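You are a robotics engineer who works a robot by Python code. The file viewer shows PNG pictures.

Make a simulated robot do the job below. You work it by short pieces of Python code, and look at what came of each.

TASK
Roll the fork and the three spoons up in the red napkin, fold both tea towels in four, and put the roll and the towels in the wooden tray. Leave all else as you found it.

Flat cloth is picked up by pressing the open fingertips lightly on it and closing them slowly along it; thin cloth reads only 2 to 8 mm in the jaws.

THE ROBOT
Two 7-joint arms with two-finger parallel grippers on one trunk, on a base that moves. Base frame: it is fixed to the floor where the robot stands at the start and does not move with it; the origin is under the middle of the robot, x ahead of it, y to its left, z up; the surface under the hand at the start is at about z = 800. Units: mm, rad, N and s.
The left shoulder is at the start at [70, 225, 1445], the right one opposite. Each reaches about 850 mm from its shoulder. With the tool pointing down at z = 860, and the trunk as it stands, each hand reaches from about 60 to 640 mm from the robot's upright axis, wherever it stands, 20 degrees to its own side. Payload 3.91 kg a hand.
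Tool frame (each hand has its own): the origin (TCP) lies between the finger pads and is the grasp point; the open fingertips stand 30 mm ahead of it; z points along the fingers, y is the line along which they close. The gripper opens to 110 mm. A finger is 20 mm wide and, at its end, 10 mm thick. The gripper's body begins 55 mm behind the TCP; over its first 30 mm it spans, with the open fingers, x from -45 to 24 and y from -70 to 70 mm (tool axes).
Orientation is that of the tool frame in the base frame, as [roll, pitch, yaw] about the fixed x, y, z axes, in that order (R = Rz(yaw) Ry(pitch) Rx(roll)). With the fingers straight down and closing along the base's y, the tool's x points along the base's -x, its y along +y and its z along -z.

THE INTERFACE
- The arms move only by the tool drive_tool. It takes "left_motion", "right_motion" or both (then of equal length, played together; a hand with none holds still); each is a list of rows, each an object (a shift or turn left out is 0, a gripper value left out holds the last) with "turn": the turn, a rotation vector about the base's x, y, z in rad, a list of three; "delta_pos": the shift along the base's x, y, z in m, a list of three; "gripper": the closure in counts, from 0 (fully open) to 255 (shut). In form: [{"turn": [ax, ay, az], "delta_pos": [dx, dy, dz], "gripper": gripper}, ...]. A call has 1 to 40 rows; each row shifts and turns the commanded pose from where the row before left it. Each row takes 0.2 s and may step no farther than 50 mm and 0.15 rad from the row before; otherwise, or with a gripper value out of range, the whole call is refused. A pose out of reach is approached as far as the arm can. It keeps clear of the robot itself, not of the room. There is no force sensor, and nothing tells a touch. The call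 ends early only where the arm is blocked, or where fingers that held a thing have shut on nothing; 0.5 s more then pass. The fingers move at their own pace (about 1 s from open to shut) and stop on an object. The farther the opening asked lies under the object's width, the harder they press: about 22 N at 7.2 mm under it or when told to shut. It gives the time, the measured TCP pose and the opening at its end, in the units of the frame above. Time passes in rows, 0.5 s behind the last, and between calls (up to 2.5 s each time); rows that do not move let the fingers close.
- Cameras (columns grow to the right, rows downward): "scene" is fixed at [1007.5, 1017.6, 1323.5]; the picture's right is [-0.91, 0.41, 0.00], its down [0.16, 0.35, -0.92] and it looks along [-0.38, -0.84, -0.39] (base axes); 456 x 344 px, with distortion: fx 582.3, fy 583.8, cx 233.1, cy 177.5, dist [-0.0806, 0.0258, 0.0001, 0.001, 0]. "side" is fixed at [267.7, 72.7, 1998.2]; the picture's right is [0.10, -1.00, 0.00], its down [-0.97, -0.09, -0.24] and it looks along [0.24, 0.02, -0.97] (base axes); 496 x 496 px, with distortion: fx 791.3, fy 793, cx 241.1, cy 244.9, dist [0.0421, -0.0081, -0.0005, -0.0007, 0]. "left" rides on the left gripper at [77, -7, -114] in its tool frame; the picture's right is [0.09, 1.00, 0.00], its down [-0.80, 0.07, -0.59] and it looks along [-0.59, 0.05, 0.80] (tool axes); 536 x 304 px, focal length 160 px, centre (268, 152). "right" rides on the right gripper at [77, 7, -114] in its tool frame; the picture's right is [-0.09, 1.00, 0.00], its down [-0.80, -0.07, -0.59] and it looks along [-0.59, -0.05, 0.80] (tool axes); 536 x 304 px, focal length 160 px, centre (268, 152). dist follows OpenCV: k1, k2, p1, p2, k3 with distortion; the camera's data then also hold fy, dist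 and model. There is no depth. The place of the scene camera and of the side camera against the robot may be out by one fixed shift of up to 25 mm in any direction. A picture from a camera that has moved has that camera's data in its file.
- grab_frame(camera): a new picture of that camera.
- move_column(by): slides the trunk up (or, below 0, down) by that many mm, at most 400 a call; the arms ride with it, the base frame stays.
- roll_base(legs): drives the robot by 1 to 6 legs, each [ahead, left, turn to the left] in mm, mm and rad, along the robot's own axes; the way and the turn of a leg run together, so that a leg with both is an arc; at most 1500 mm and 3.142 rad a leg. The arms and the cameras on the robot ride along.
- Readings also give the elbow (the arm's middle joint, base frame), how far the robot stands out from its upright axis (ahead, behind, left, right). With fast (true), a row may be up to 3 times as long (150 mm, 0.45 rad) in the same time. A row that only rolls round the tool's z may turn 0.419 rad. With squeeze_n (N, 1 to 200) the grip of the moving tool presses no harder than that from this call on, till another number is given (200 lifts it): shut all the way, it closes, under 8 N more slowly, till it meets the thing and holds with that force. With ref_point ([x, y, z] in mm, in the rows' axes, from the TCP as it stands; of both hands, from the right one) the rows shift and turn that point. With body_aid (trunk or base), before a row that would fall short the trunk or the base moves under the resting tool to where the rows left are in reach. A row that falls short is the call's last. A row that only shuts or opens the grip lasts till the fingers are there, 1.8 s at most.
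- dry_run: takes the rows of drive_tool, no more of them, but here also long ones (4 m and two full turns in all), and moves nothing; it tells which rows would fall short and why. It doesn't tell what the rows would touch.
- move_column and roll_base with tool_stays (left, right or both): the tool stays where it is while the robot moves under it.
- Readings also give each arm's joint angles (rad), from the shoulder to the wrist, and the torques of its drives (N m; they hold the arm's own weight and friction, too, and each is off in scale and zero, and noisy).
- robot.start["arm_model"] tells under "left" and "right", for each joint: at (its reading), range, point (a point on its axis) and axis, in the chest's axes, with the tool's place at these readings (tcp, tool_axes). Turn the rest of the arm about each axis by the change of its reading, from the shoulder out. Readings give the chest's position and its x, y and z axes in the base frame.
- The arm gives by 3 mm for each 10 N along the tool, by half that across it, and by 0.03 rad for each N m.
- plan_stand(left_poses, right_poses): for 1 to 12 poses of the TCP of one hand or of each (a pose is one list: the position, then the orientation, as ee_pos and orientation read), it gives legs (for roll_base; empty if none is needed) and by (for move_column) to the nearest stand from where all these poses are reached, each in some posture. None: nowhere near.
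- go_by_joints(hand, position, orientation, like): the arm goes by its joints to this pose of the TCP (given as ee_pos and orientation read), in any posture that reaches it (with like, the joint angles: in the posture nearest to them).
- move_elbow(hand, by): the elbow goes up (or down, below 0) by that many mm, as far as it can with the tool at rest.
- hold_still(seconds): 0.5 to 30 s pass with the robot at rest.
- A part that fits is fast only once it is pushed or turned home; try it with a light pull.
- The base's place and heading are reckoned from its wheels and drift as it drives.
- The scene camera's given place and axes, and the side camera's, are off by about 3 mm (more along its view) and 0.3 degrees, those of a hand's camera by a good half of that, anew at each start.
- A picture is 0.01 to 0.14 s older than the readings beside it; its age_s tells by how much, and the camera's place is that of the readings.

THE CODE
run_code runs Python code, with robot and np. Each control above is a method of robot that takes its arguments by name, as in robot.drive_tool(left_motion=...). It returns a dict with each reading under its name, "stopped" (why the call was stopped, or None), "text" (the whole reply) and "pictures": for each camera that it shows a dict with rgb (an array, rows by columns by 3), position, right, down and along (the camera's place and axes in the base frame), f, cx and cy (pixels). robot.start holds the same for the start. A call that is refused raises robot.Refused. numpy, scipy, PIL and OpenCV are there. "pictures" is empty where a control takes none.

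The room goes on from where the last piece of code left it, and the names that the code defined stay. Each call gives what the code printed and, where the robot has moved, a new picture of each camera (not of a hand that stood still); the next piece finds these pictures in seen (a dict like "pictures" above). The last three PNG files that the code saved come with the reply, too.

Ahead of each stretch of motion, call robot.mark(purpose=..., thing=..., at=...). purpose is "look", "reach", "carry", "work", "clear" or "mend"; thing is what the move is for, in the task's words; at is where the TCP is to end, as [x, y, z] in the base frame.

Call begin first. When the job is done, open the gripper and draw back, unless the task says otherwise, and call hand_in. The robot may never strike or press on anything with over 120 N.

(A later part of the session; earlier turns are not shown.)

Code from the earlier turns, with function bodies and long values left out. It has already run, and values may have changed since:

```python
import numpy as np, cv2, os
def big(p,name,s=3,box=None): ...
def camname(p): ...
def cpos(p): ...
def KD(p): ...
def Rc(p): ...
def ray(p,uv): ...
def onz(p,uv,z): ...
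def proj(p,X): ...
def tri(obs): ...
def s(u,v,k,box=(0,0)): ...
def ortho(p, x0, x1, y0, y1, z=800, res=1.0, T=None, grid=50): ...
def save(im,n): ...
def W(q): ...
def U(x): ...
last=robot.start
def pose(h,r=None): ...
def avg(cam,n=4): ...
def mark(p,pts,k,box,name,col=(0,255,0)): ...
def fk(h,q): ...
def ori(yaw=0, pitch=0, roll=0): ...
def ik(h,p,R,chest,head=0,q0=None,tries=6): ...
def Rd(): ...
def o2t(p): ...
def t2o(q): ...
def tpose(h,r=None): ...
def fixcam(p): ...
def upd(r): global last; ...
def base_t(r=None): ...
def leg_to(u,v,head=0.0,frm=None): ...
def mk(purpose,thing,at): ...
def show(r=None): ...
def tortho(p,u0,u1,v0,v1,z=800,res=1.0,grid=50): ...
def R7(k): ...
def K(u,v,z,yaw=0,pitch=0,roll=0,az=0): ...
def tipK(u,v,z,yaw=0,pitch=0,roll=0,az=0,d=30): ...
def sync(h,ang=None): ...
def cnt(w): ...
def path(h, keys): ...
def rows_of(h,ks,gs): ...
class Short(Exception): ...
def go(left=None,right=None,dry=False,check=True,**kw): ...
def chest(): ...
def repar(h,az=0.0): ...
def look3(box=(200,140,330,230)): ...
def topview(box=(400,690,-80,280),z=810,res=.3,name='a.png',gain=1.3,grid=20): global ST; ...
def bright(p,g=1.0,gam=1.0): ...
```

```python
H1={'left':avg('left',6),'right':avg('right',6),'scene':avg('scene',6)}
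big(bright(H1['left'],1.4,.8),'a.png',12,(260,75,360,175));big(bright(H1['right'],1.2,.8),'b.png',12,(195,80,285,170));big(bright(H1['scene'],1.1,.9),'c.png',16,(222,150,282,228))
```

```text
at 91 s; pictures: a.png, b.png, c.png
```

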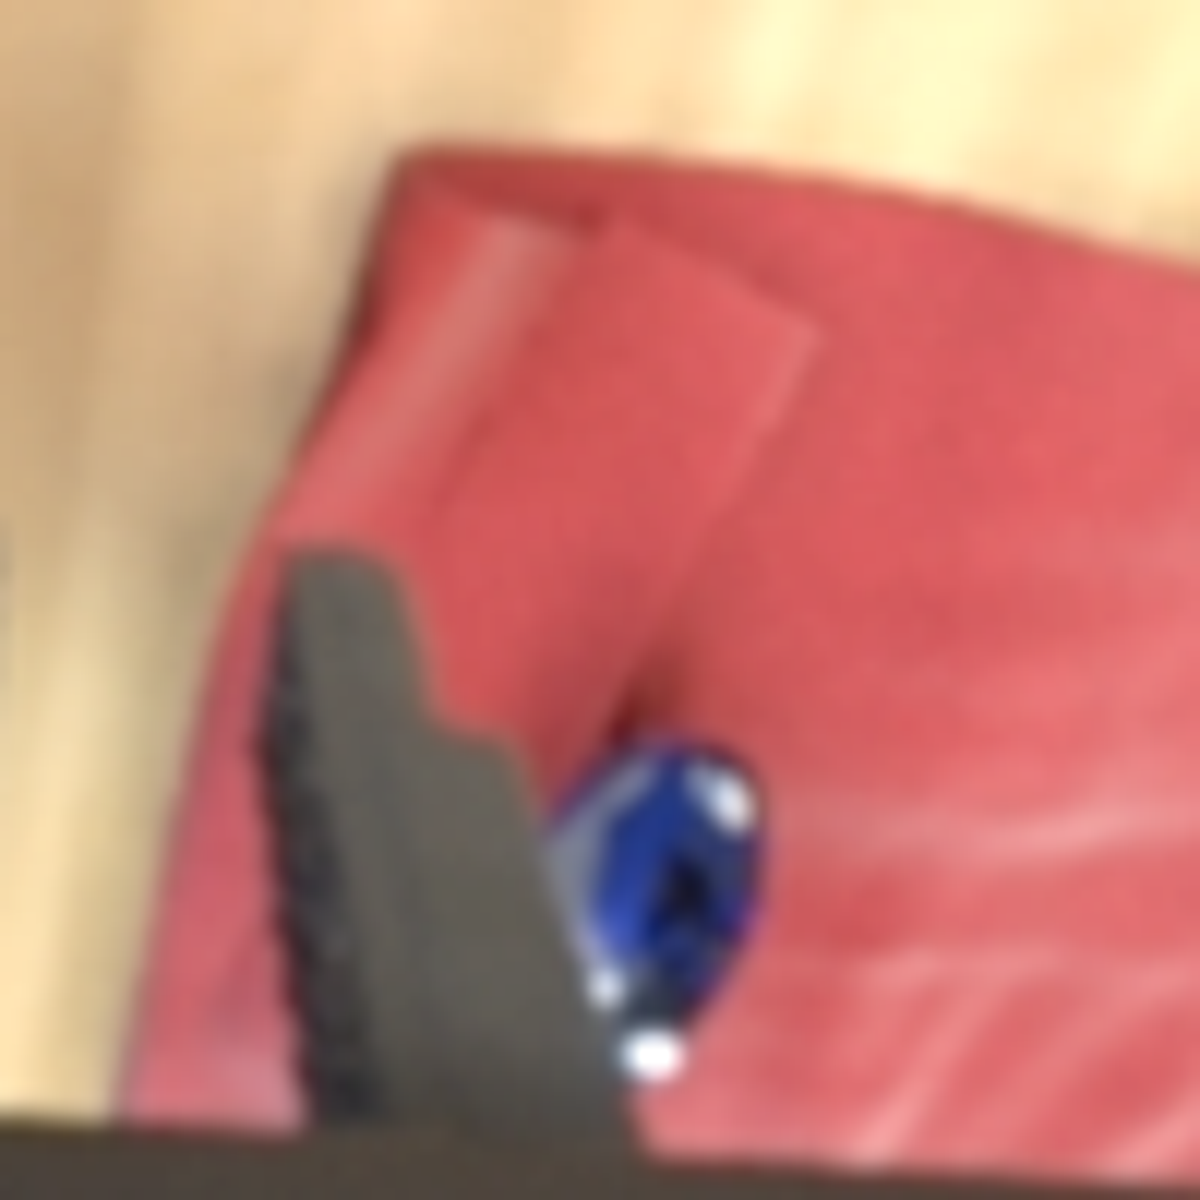

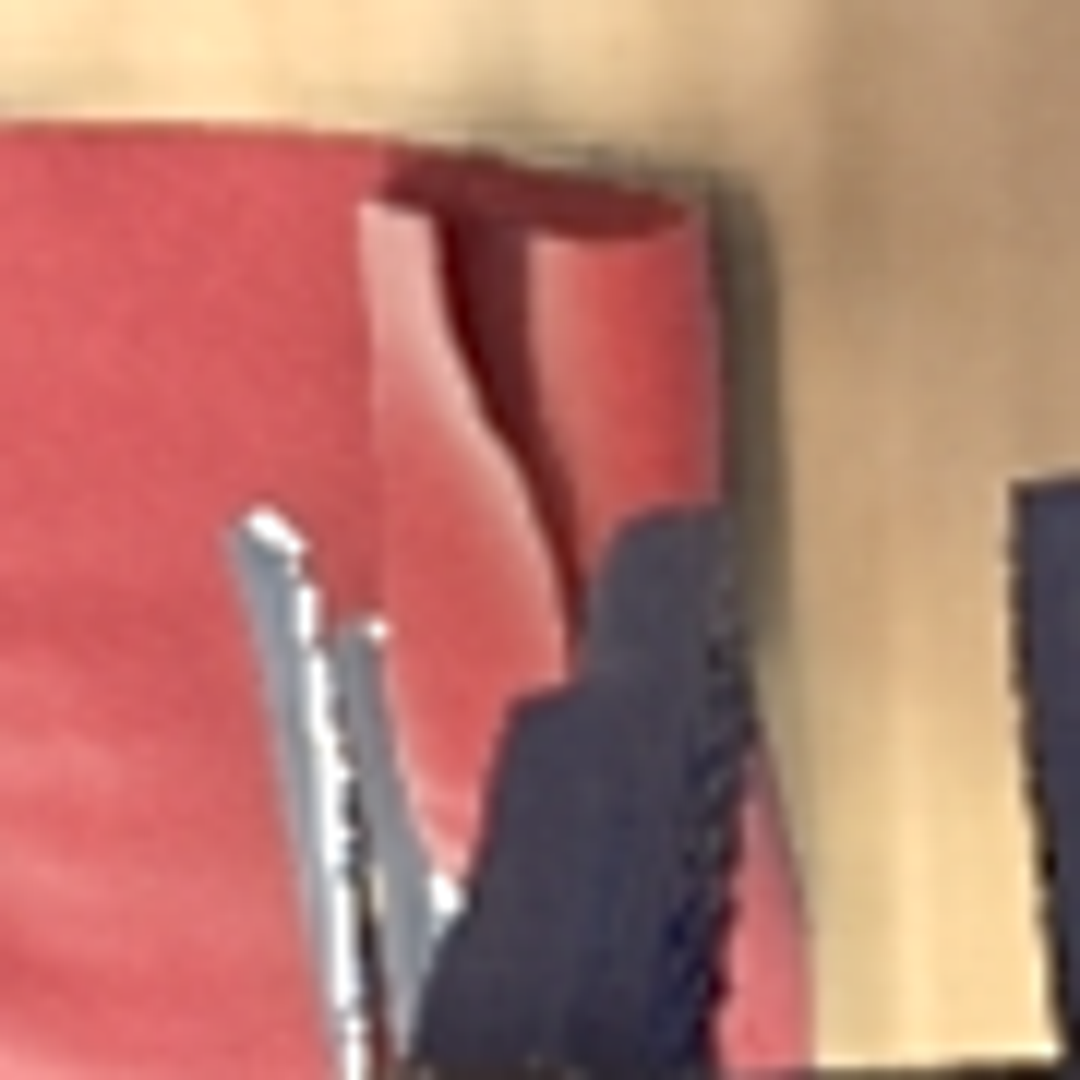

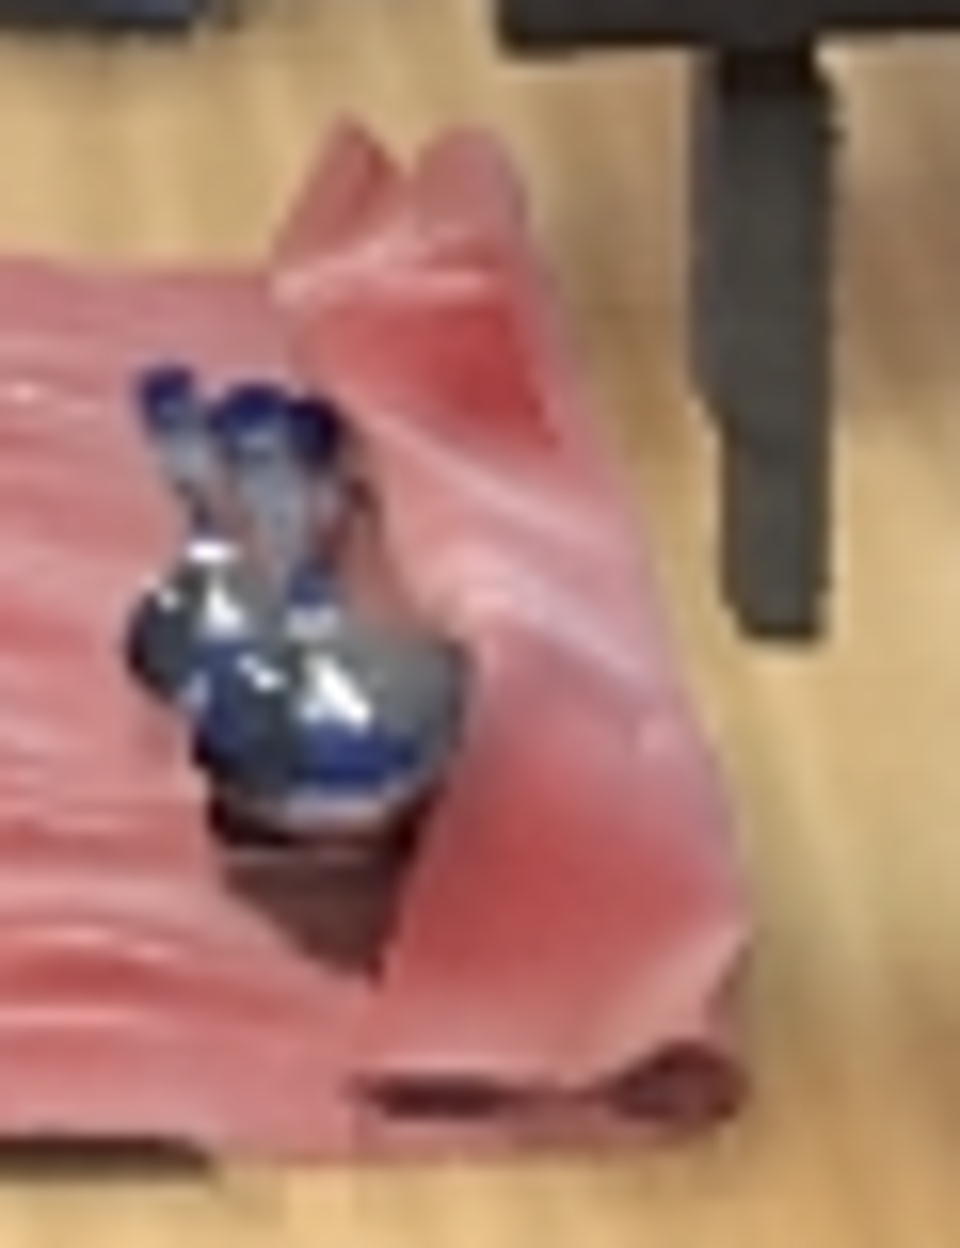

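```python
Hr,Hl,Hs=fixcam(H1['right']),fixcam(H1['left']),H1['scene']
for k,o in {'fin corner':[(Hr,s(432,212,12,(195,80))),(Hs,s(345,115,16,(222,150)))],'loop top':[(Hr,s(590,240,12,(195,80))),(Hs,s(470,125,16,(222,150)))],
 'Lfront':[(Hl,s(820,330,12,(260,75))),(Hs,s(345,1080,16,(222,150)))],'Lfree':[(Hl,s(605,215,12,(260,75))),(Hs,s(590,1082,16,(222,150)))]}.items():
    X,e=tri(o);print(k,U(X),e)
for uv in[(432,212),(445,320),(500,440),(550,560),(565,660)]: print([U(onz(Hr,s(*uv,12,(195,80)),z)).round(1) for z in(822,828)])
for uv in[(360,200),(372,400),(385,620)]: print('base',U(onz(Hr,s(*uv,12,(195,80)),806)).round(1))
```

```text
fin corner [470.08 -43.69 825.05] [array([0.3, 0. ]), array([-0.1, -0. ])]
loop top [453.9  -39.4  824.48] [array([2.4, 0.2]), array([-1.1, -0.2])]
Lfront [513.95 238.28 805.36] [array([-0.6, -0.4]), array([-0.4, -0.2])]
Lfree [486.53 249.23 809.17] [array([-1.8, -1.1]), array([-1.1, -0.5])]
[array([471.2, -42.8, 822. ]), array([469.7, -44.6, 828. ])]
[array([472.2, -32.5, 822. ]), array([470.6, -34.7, 828. ])]
[array([469.4, -19.9, 822. ]), array([467.9, -22.5, 828. ])]
[array([466.8,  -6.3, 822. ]), array([465.4,  -9.3, 828. ])]
[array([467.4,   5.7, 822. ]), array([465.9,   2.3, 828. ])]
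base [482.3 -39.9 806. ]
base [486.2 -18.8 806. ]
base [491.    7.8 806. ]
at 91 s; pictures: none, as the robot has not moved
```

```python
mk('mend','red napkin, near edge',(478,-33,842))
go(None,[(5,tipK(478,-35,836,90,0)),(4,tipK(478,-35,812,90,0)),(1,None,0)])
big(avg('right',2),'a.png',6,(170,50,350,170))
if last['right_gripper_width']>.3:
    go([(10,tipK(392,205,850,-90,0))],[(3,tipK(462,-36,840,90,3)),(4,tipK(415,-38,842,90,8)),(4,tipK(380,-38,810,90,12))])
big(avg('scene',3),'c.png',8,(160,140,330,230));topview((340,680,-80,280),gain=1.4,name='d.png')
```

```text
right at [478.4 -32.8 842.5] err [0.4 2.2 0.5] rot [-0.1  0.1  0.5] w 0.0 q [-0.28  0.07 -0.18  1.82 -0.38 -1.53 -1.01] tq [4.11, -1.68, 0.44, 11.71, 0.01, -0.14, -0.09]
at 94 s; pictures: scene, right, side, a.png, c.png, d.png
```

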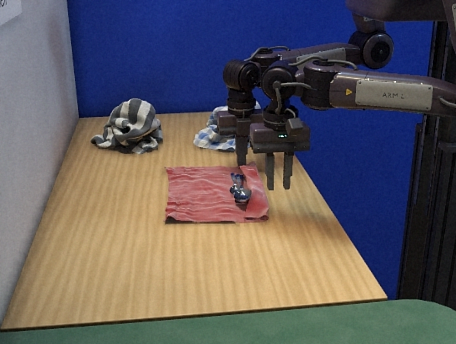

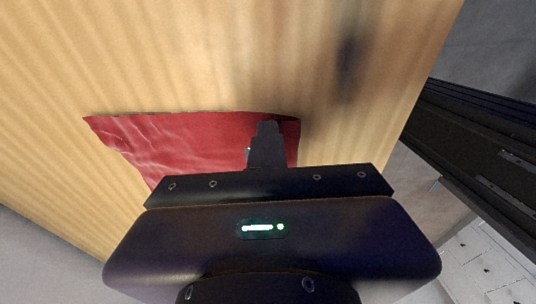

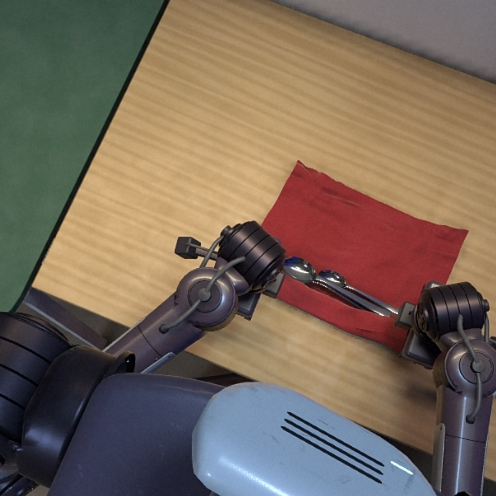

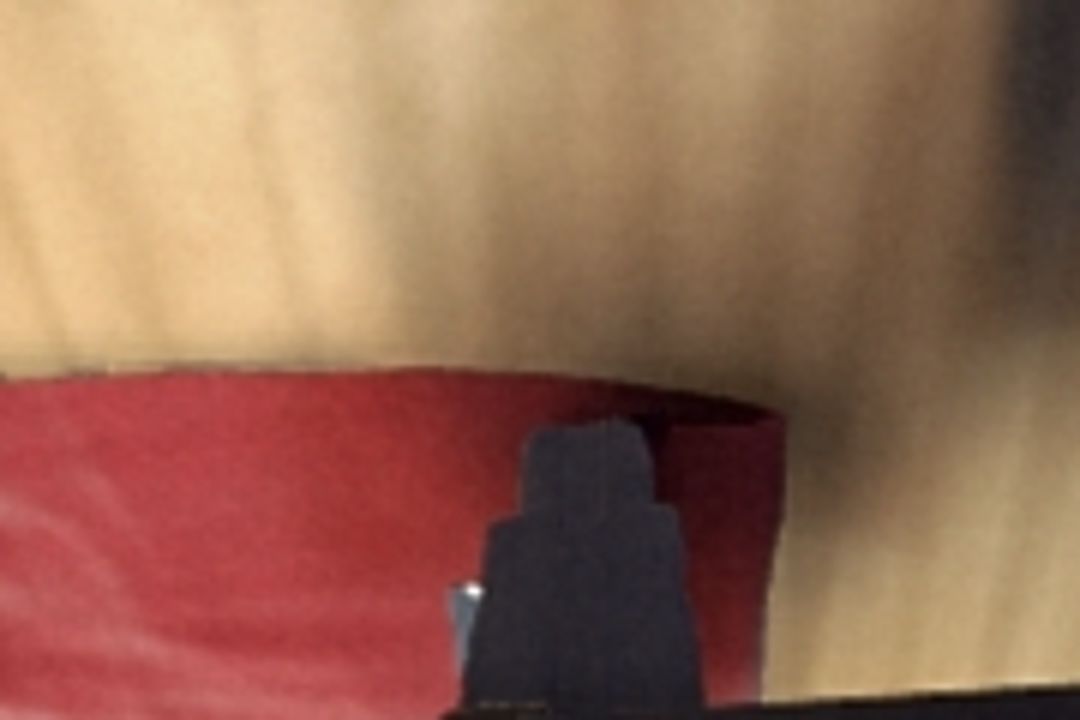

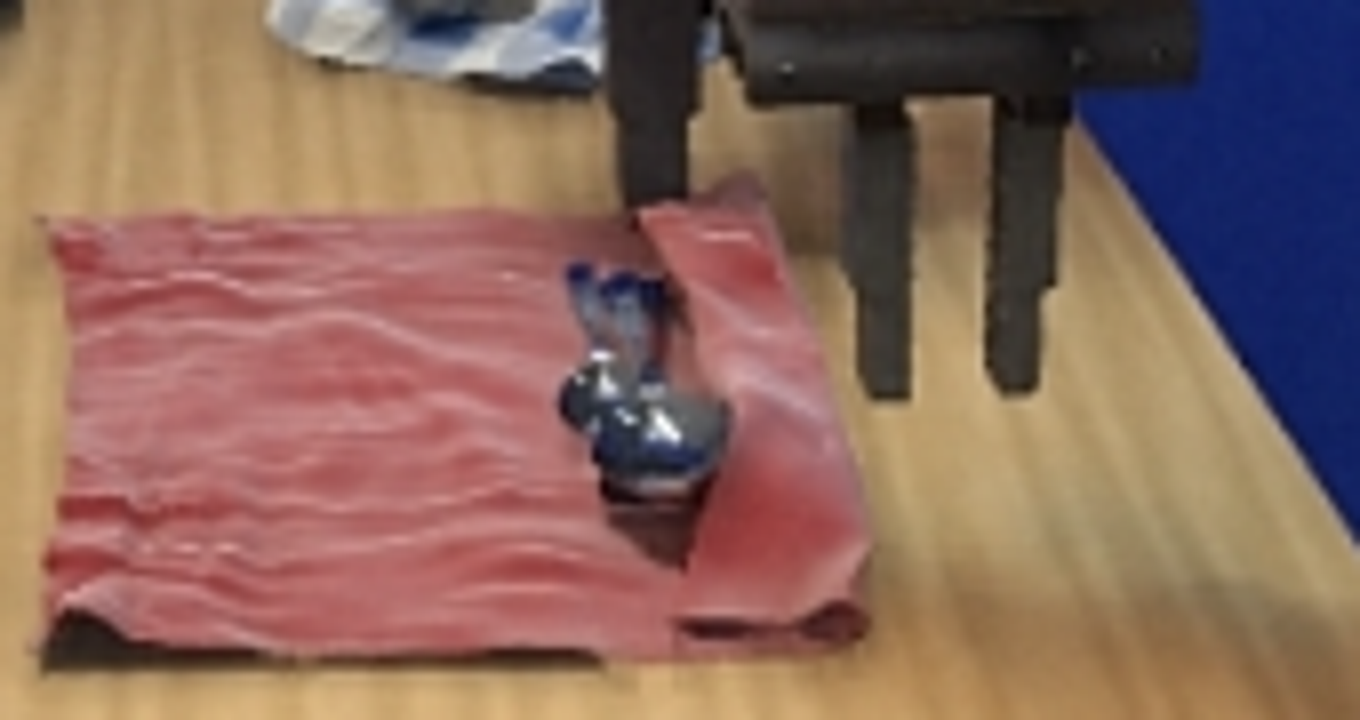

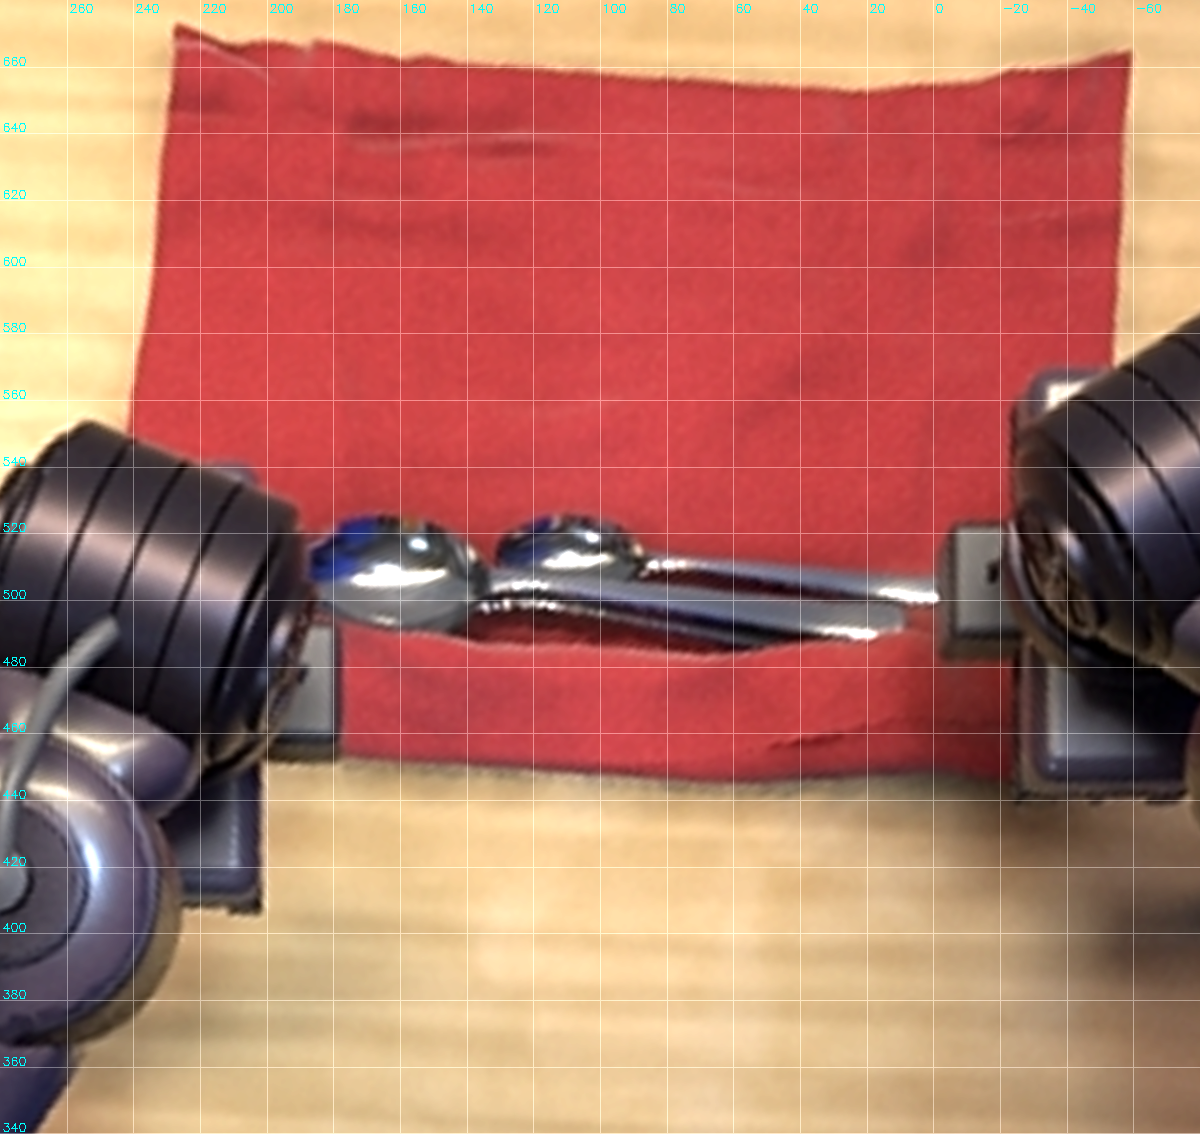

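```python
go(None,[(4,tipK(472,-35,840,90,0))])
H2={'right':avg('right',4),'scene':avg('scene',4)}
big(bright(H2['right'],1.2,.8),'a.png',8,(200,70,330,170));big(bright(H2['scene'],1.1,.9),'c.png',14,(222,140,282,228))
```

```text
right at [472.5 -32.9 870.6] err [0.5 2.1 0.6] rot [-0.1  0.1  0.5] w 0.0 q [-0.32  0.04 -0.16  1.92 -0.39 -1.6  -1.03] tq [4.39, -1.8, 0.02, 11.33, 0.05, -0.08, -0.16]
at 95 s; pictures: scene, right, side, a.png, c.png
```

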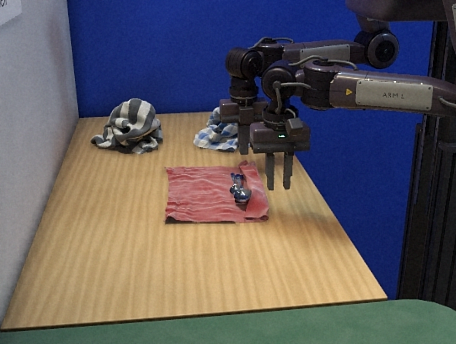

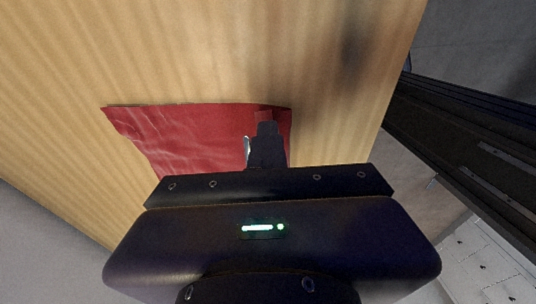

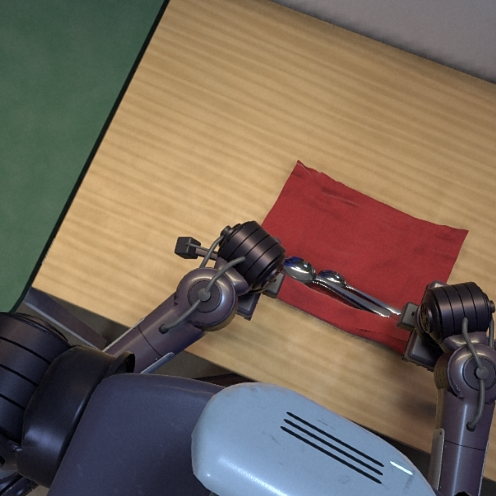

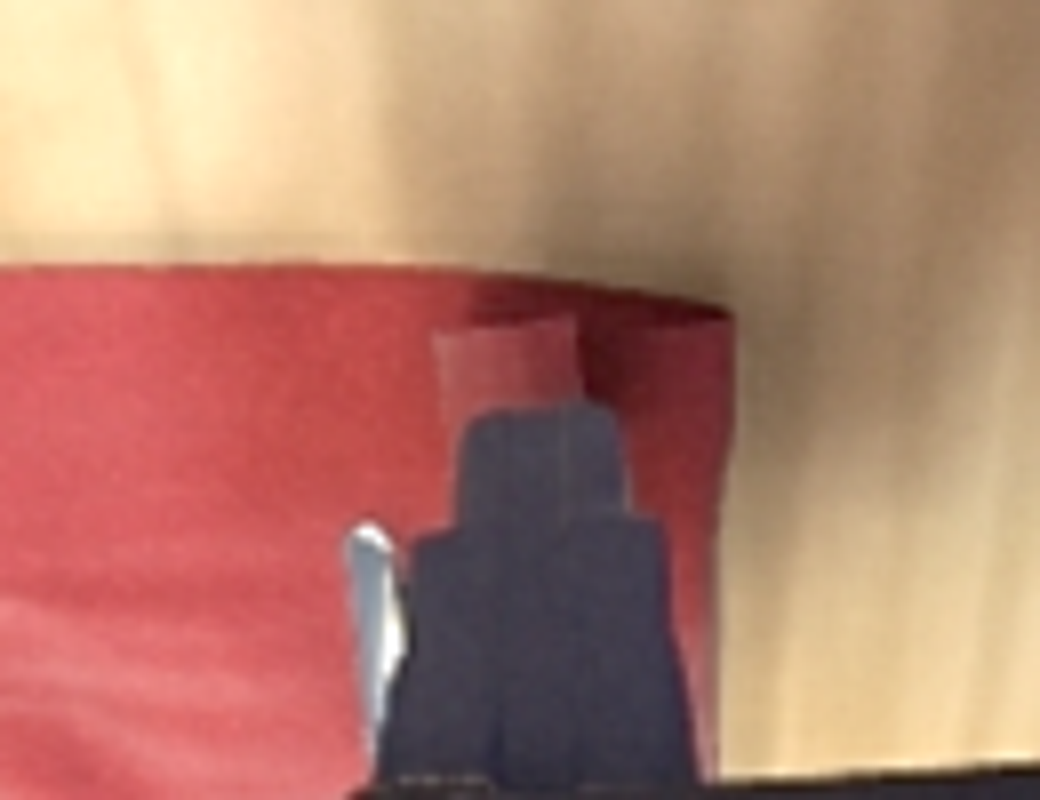

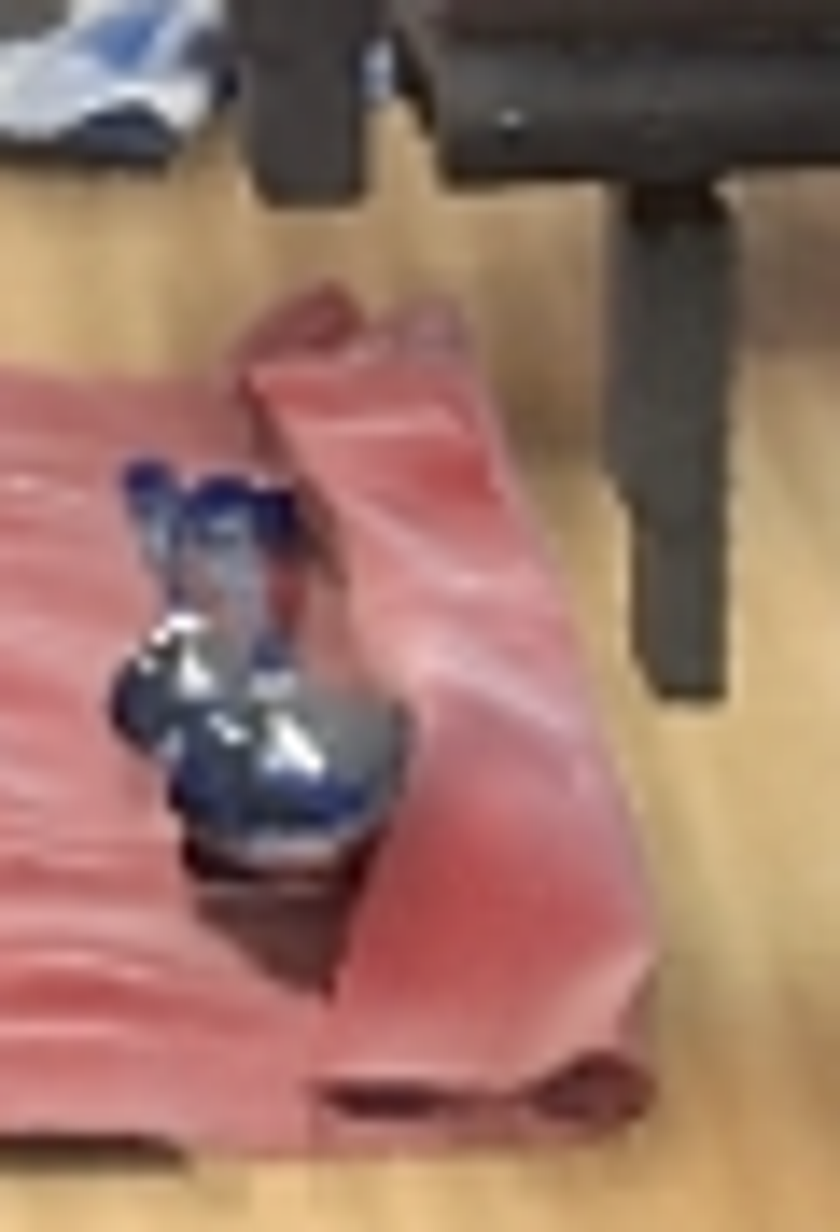

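```python
Hr,Hs=fixcam(H2['right']),H2['scene']
for k,o in {'fin corner':[(Hr,s(574,315,8,(200,70))),(Hs,s(338,285,14,(222,140)))],'loop top':[(Hr,s(680,330,8,(200,70))),(Hs,s(435,298,14,(222,140)))],'base':[(Hr,s(434,333,8,(200,70))),(Hs,s(232,355,14,(222,140)))]}.items():
    X,e=tri(o);print(k,U(X),e)
print(U(onz(Hr,s(584,395,8,(200,70)),818)),U(onz(Hr,s(735,318,8,(200,70)),812)))
```

```text
fin corner [465.71 -43.33 816.56] [array([2.1, 0.2]), array([-1.,  0.])]
loop top [450.27 -39.06 814.64] [array([2.9, 0.3]), array([-1.3,  0.1])]
base [485.62 -38.41 806.82] [array([2.5, 0.1]), array([-1.2, -0.1])]
[467.35 -32.55 818.  ] [445.58 -39.68 812.  ]
at 95 s; pictures: none, as the robot has not moved
```

```python
mk('mend','red napkin, near edge',(388,224,830))
go([(5,tipK(491,226,830,-90,0),0),(5,tipK(492,226,801.5,-90,0))],[(5,tipK(476,-30,826,90,0)),(5,tipK(475,-30,801.5,90,0))])
go([(7,tipK(445,226,801.2,-90,0))],[(7,tipK(428,-30,801.2,90,0))])
look3((160,140,330,230));topview((340,680,-80,280),gain=1.4,name='d.png')
```

```text
left at [492.8 225.6 832. ] err [ 0.8 -0.4  0.5] rot [ 0.2 -0.  -0. ] w 0.0 q [-0.2   0.08 -0.39  1.73  0.08 -1.51 -1.25] tq [4.48, -1.48, -0.3, 6.46, 0.11, 0.06, -0.07]
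right at [475.1 -27.7 832.6] err [0.1 2.3 1.1] rot [-0.1  0.1  0.5] w 0.0 q [-0.28  0.09 -0.21  1.8  -0.37 -1.5  -0.98] tq [3.17, -0.68, 0.54, 10.98, -0.01, -0.02, -0.07]
left at [446.  225.7 831.9] err [ 1.  -0.3  0.7] rot [ 0.3 -0.1 -0. ] w 0.0 q [-0.32  0.16 -0.44  1.84  0.1  -1.48 -1.2 ] tq [1.38, -0.72, -0.18, 5.78, 0.06, -0.23, -0.07]
right at [428.2 -27.9 832.6] err [0.2 2.1 1.4] rot [-0.1  0.   0.5] w 0.0 q [-0.42  0.16 -0.25  1.91 -0.36 -1.46 -0.93] tq [2.12, -0.73, 1.19, 9.89, -0.07, -0.23, -0.17]
at 99 s; pictures: scene, right, left, side, b.png, c.png, d.png
```

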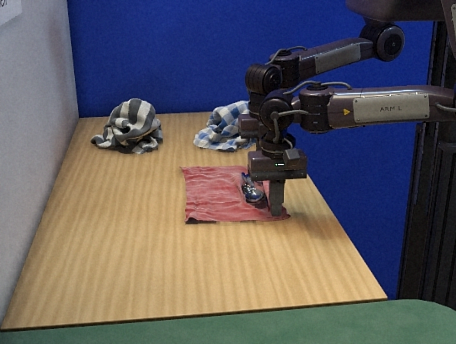

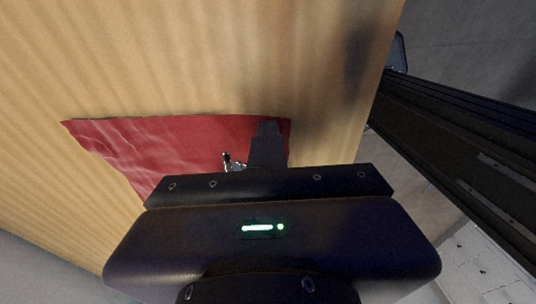

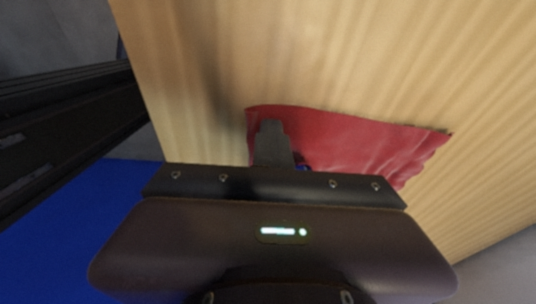

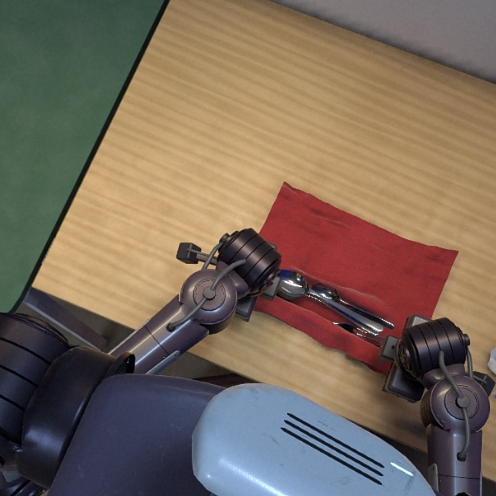

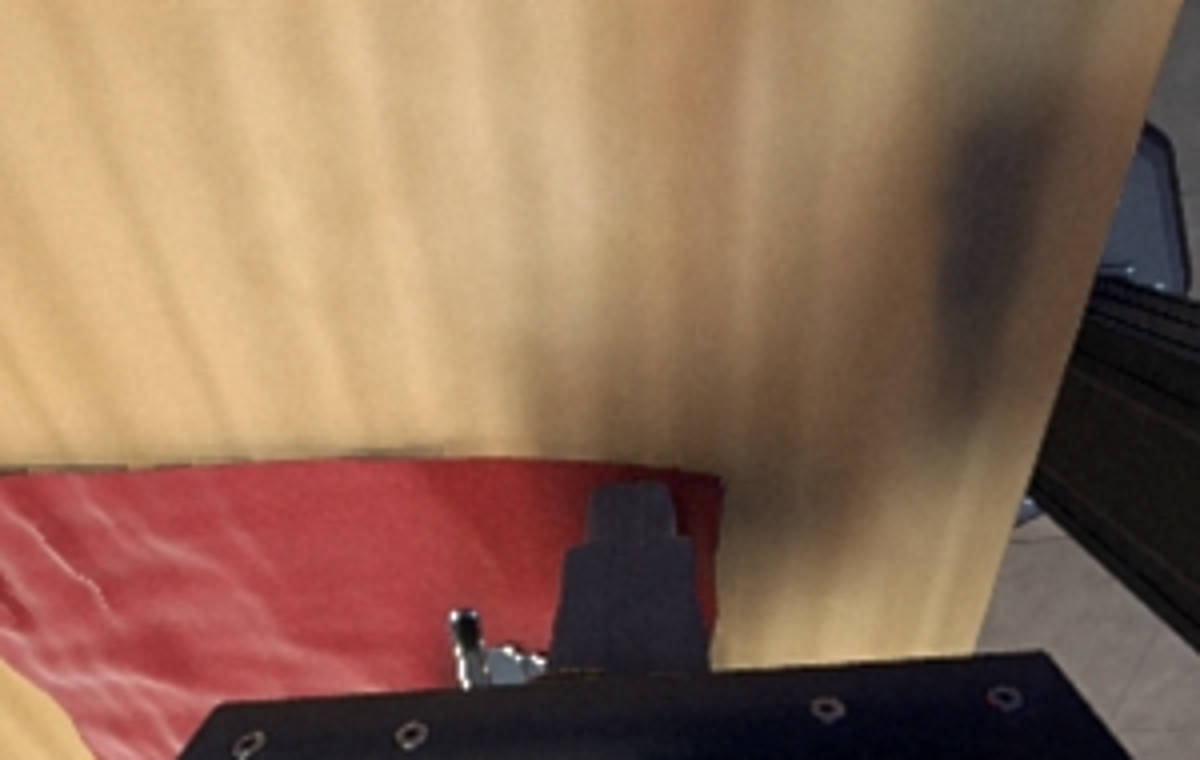

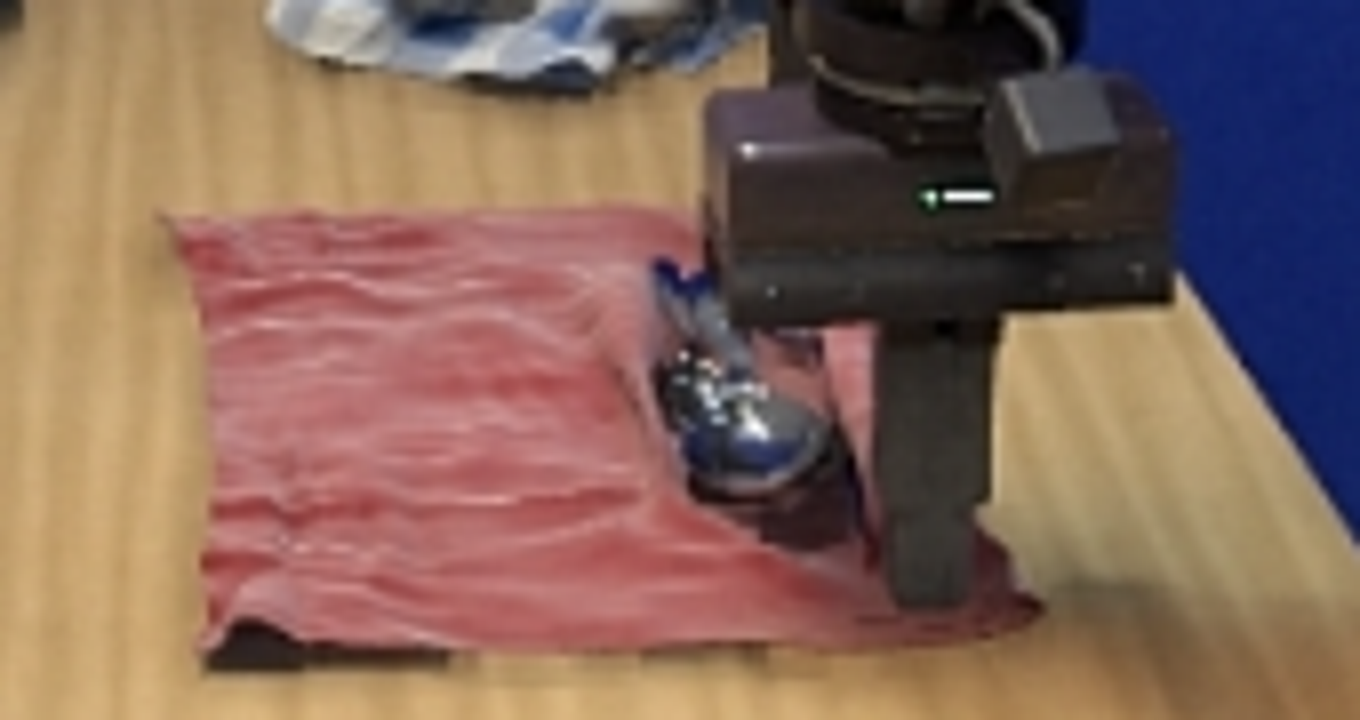

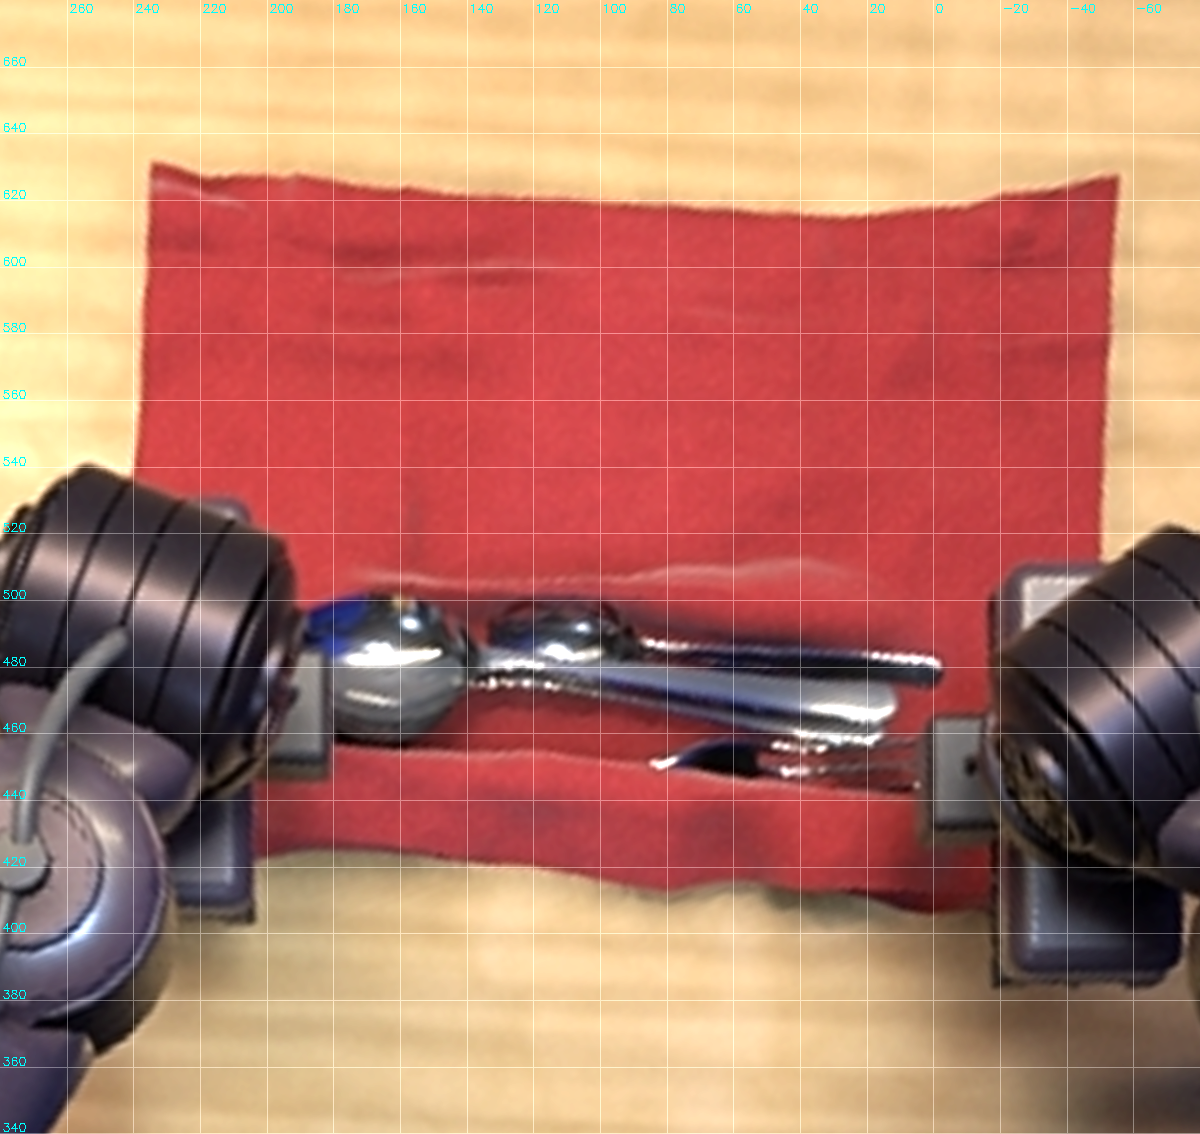

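```python
go([(3,tipK(450,227,818,-90,0)),(4,tipK(484,229,818,-90,0))],[(3,tipK(433,-31,818,90,0)),(4,tipK(458,-32,818,90,0))])
H2={'left':avg('left',4),'right':avg('right',4),'scene':avg('scene',4)}
big(bright(H2['left'],1.3,.8),'a.png',7,(170,70,330,170));big(bright(H2['right'],1.2,.8),'b.png',7,(200,70,360,170));big(bright(H2['scene'],1.1,.9),'c.png',12,(222,150,312,228))
```

```text
left at [484.4 228.7 847.7] err [ 0.4 -0.3 -0.3] rot [ 0.3  0.1 -0. ] w 0.0 q [-0.23  0.1  -0.39  1.8   0.07 -1.55 -1.24] tq [4.62, -1.58, -0.21, 7.27, 0.13, 0.11, -0.08]
right at [458.3 -29.8 848.7] err [0.3 2.2 0.7] rot [-0.1  0.1  0.5] w 0.0 q [-0.35  0.09 -0.2   1.89 -0.39 -1.53 -0.98] tq [3.13, -1.22, 0.35, 11.67, -0.04, 0.11, -0.09]
at 101 s; pictures: scene, right, left, side, a.png, b.png, c.png
```

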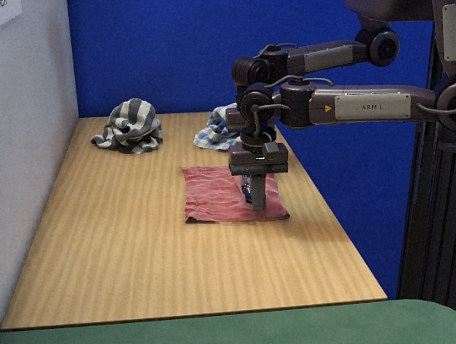

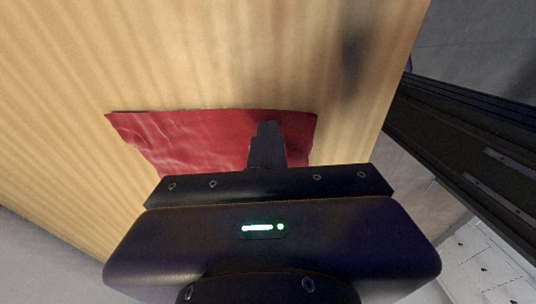

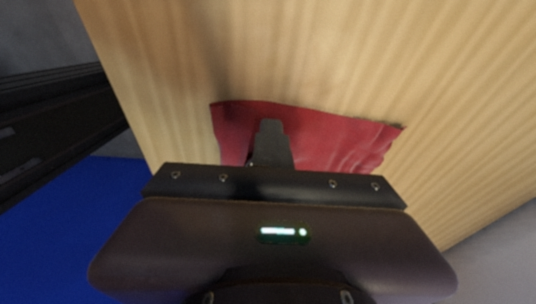

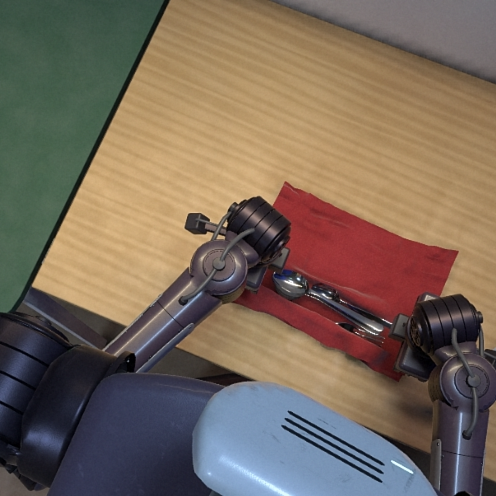

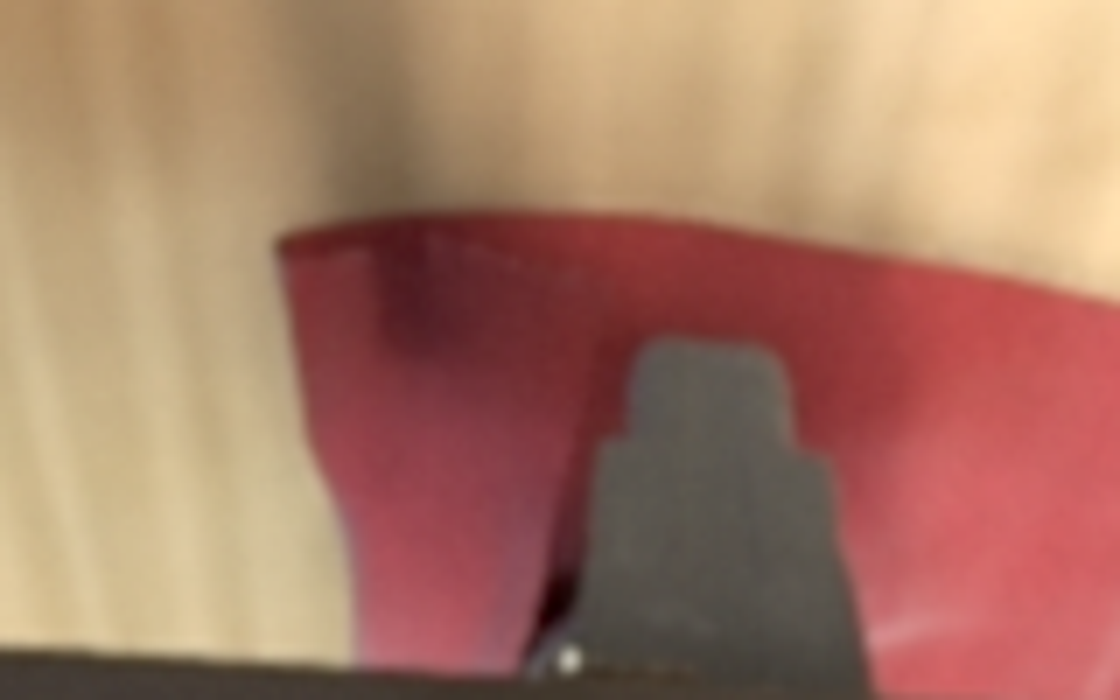

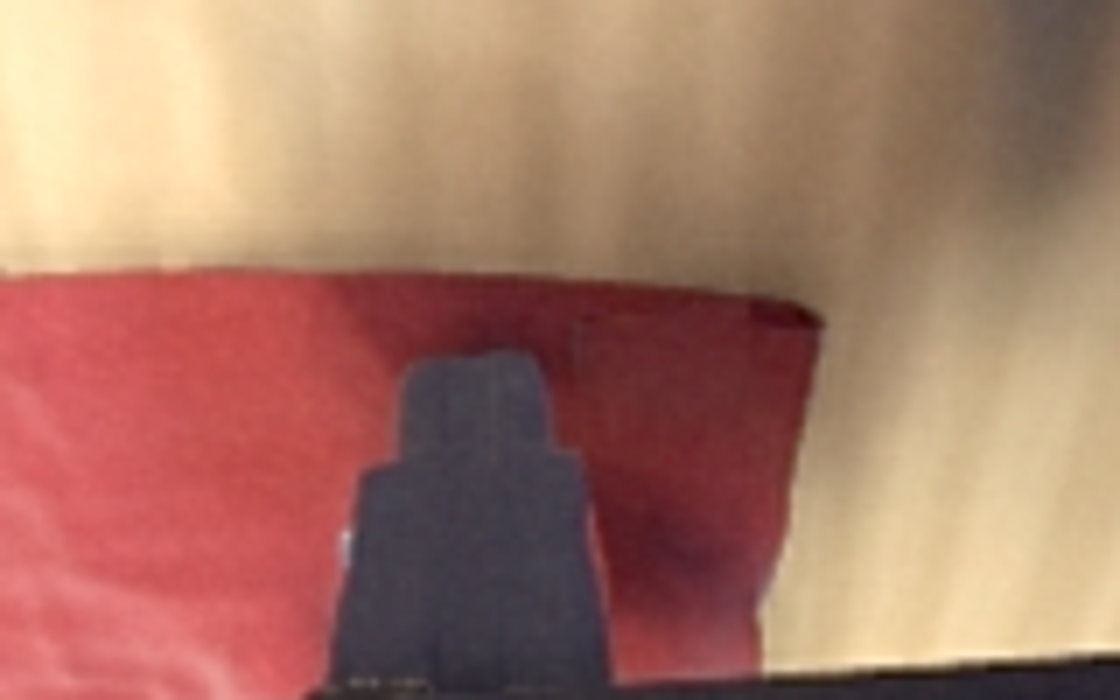

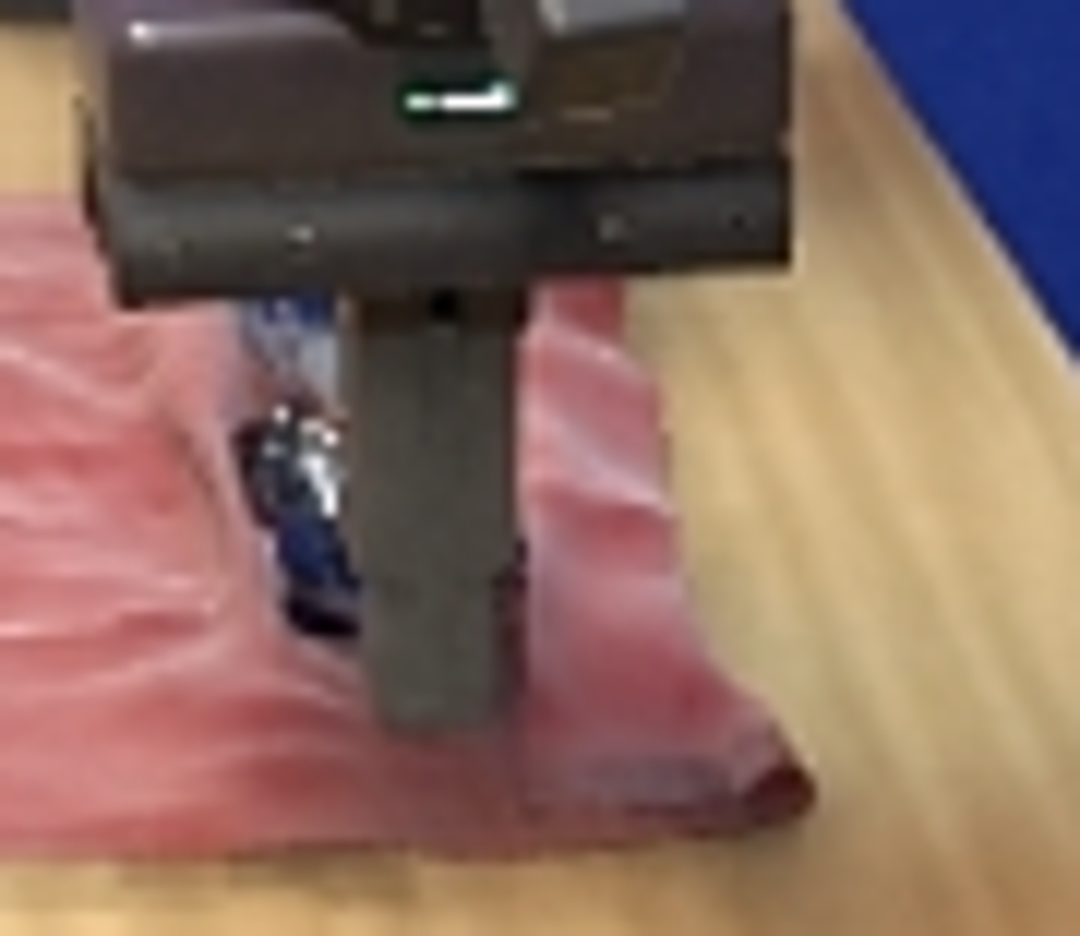

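```python
ST=avg('side',10)
im=tortho(ST,380,530,-70,270,z=812,res=.25,grid=20).astype(float)
r_=im[...,0];g_=im[...,1]
save(np.clip((im-20)*1.9,0,255).astype(np.uint8),'a.png')
a=tortho(H2['left'],380,530,130,280,z=803,res=.25,grid=10);b=tortho(H2['right'],380,530,-70,80,z=803,res=.25,grid=10)
save(bright(np.hstack([a,b]),1.4,.9),'b.png')
```

```text
at 101 s; pictures: a.png, b.png
```

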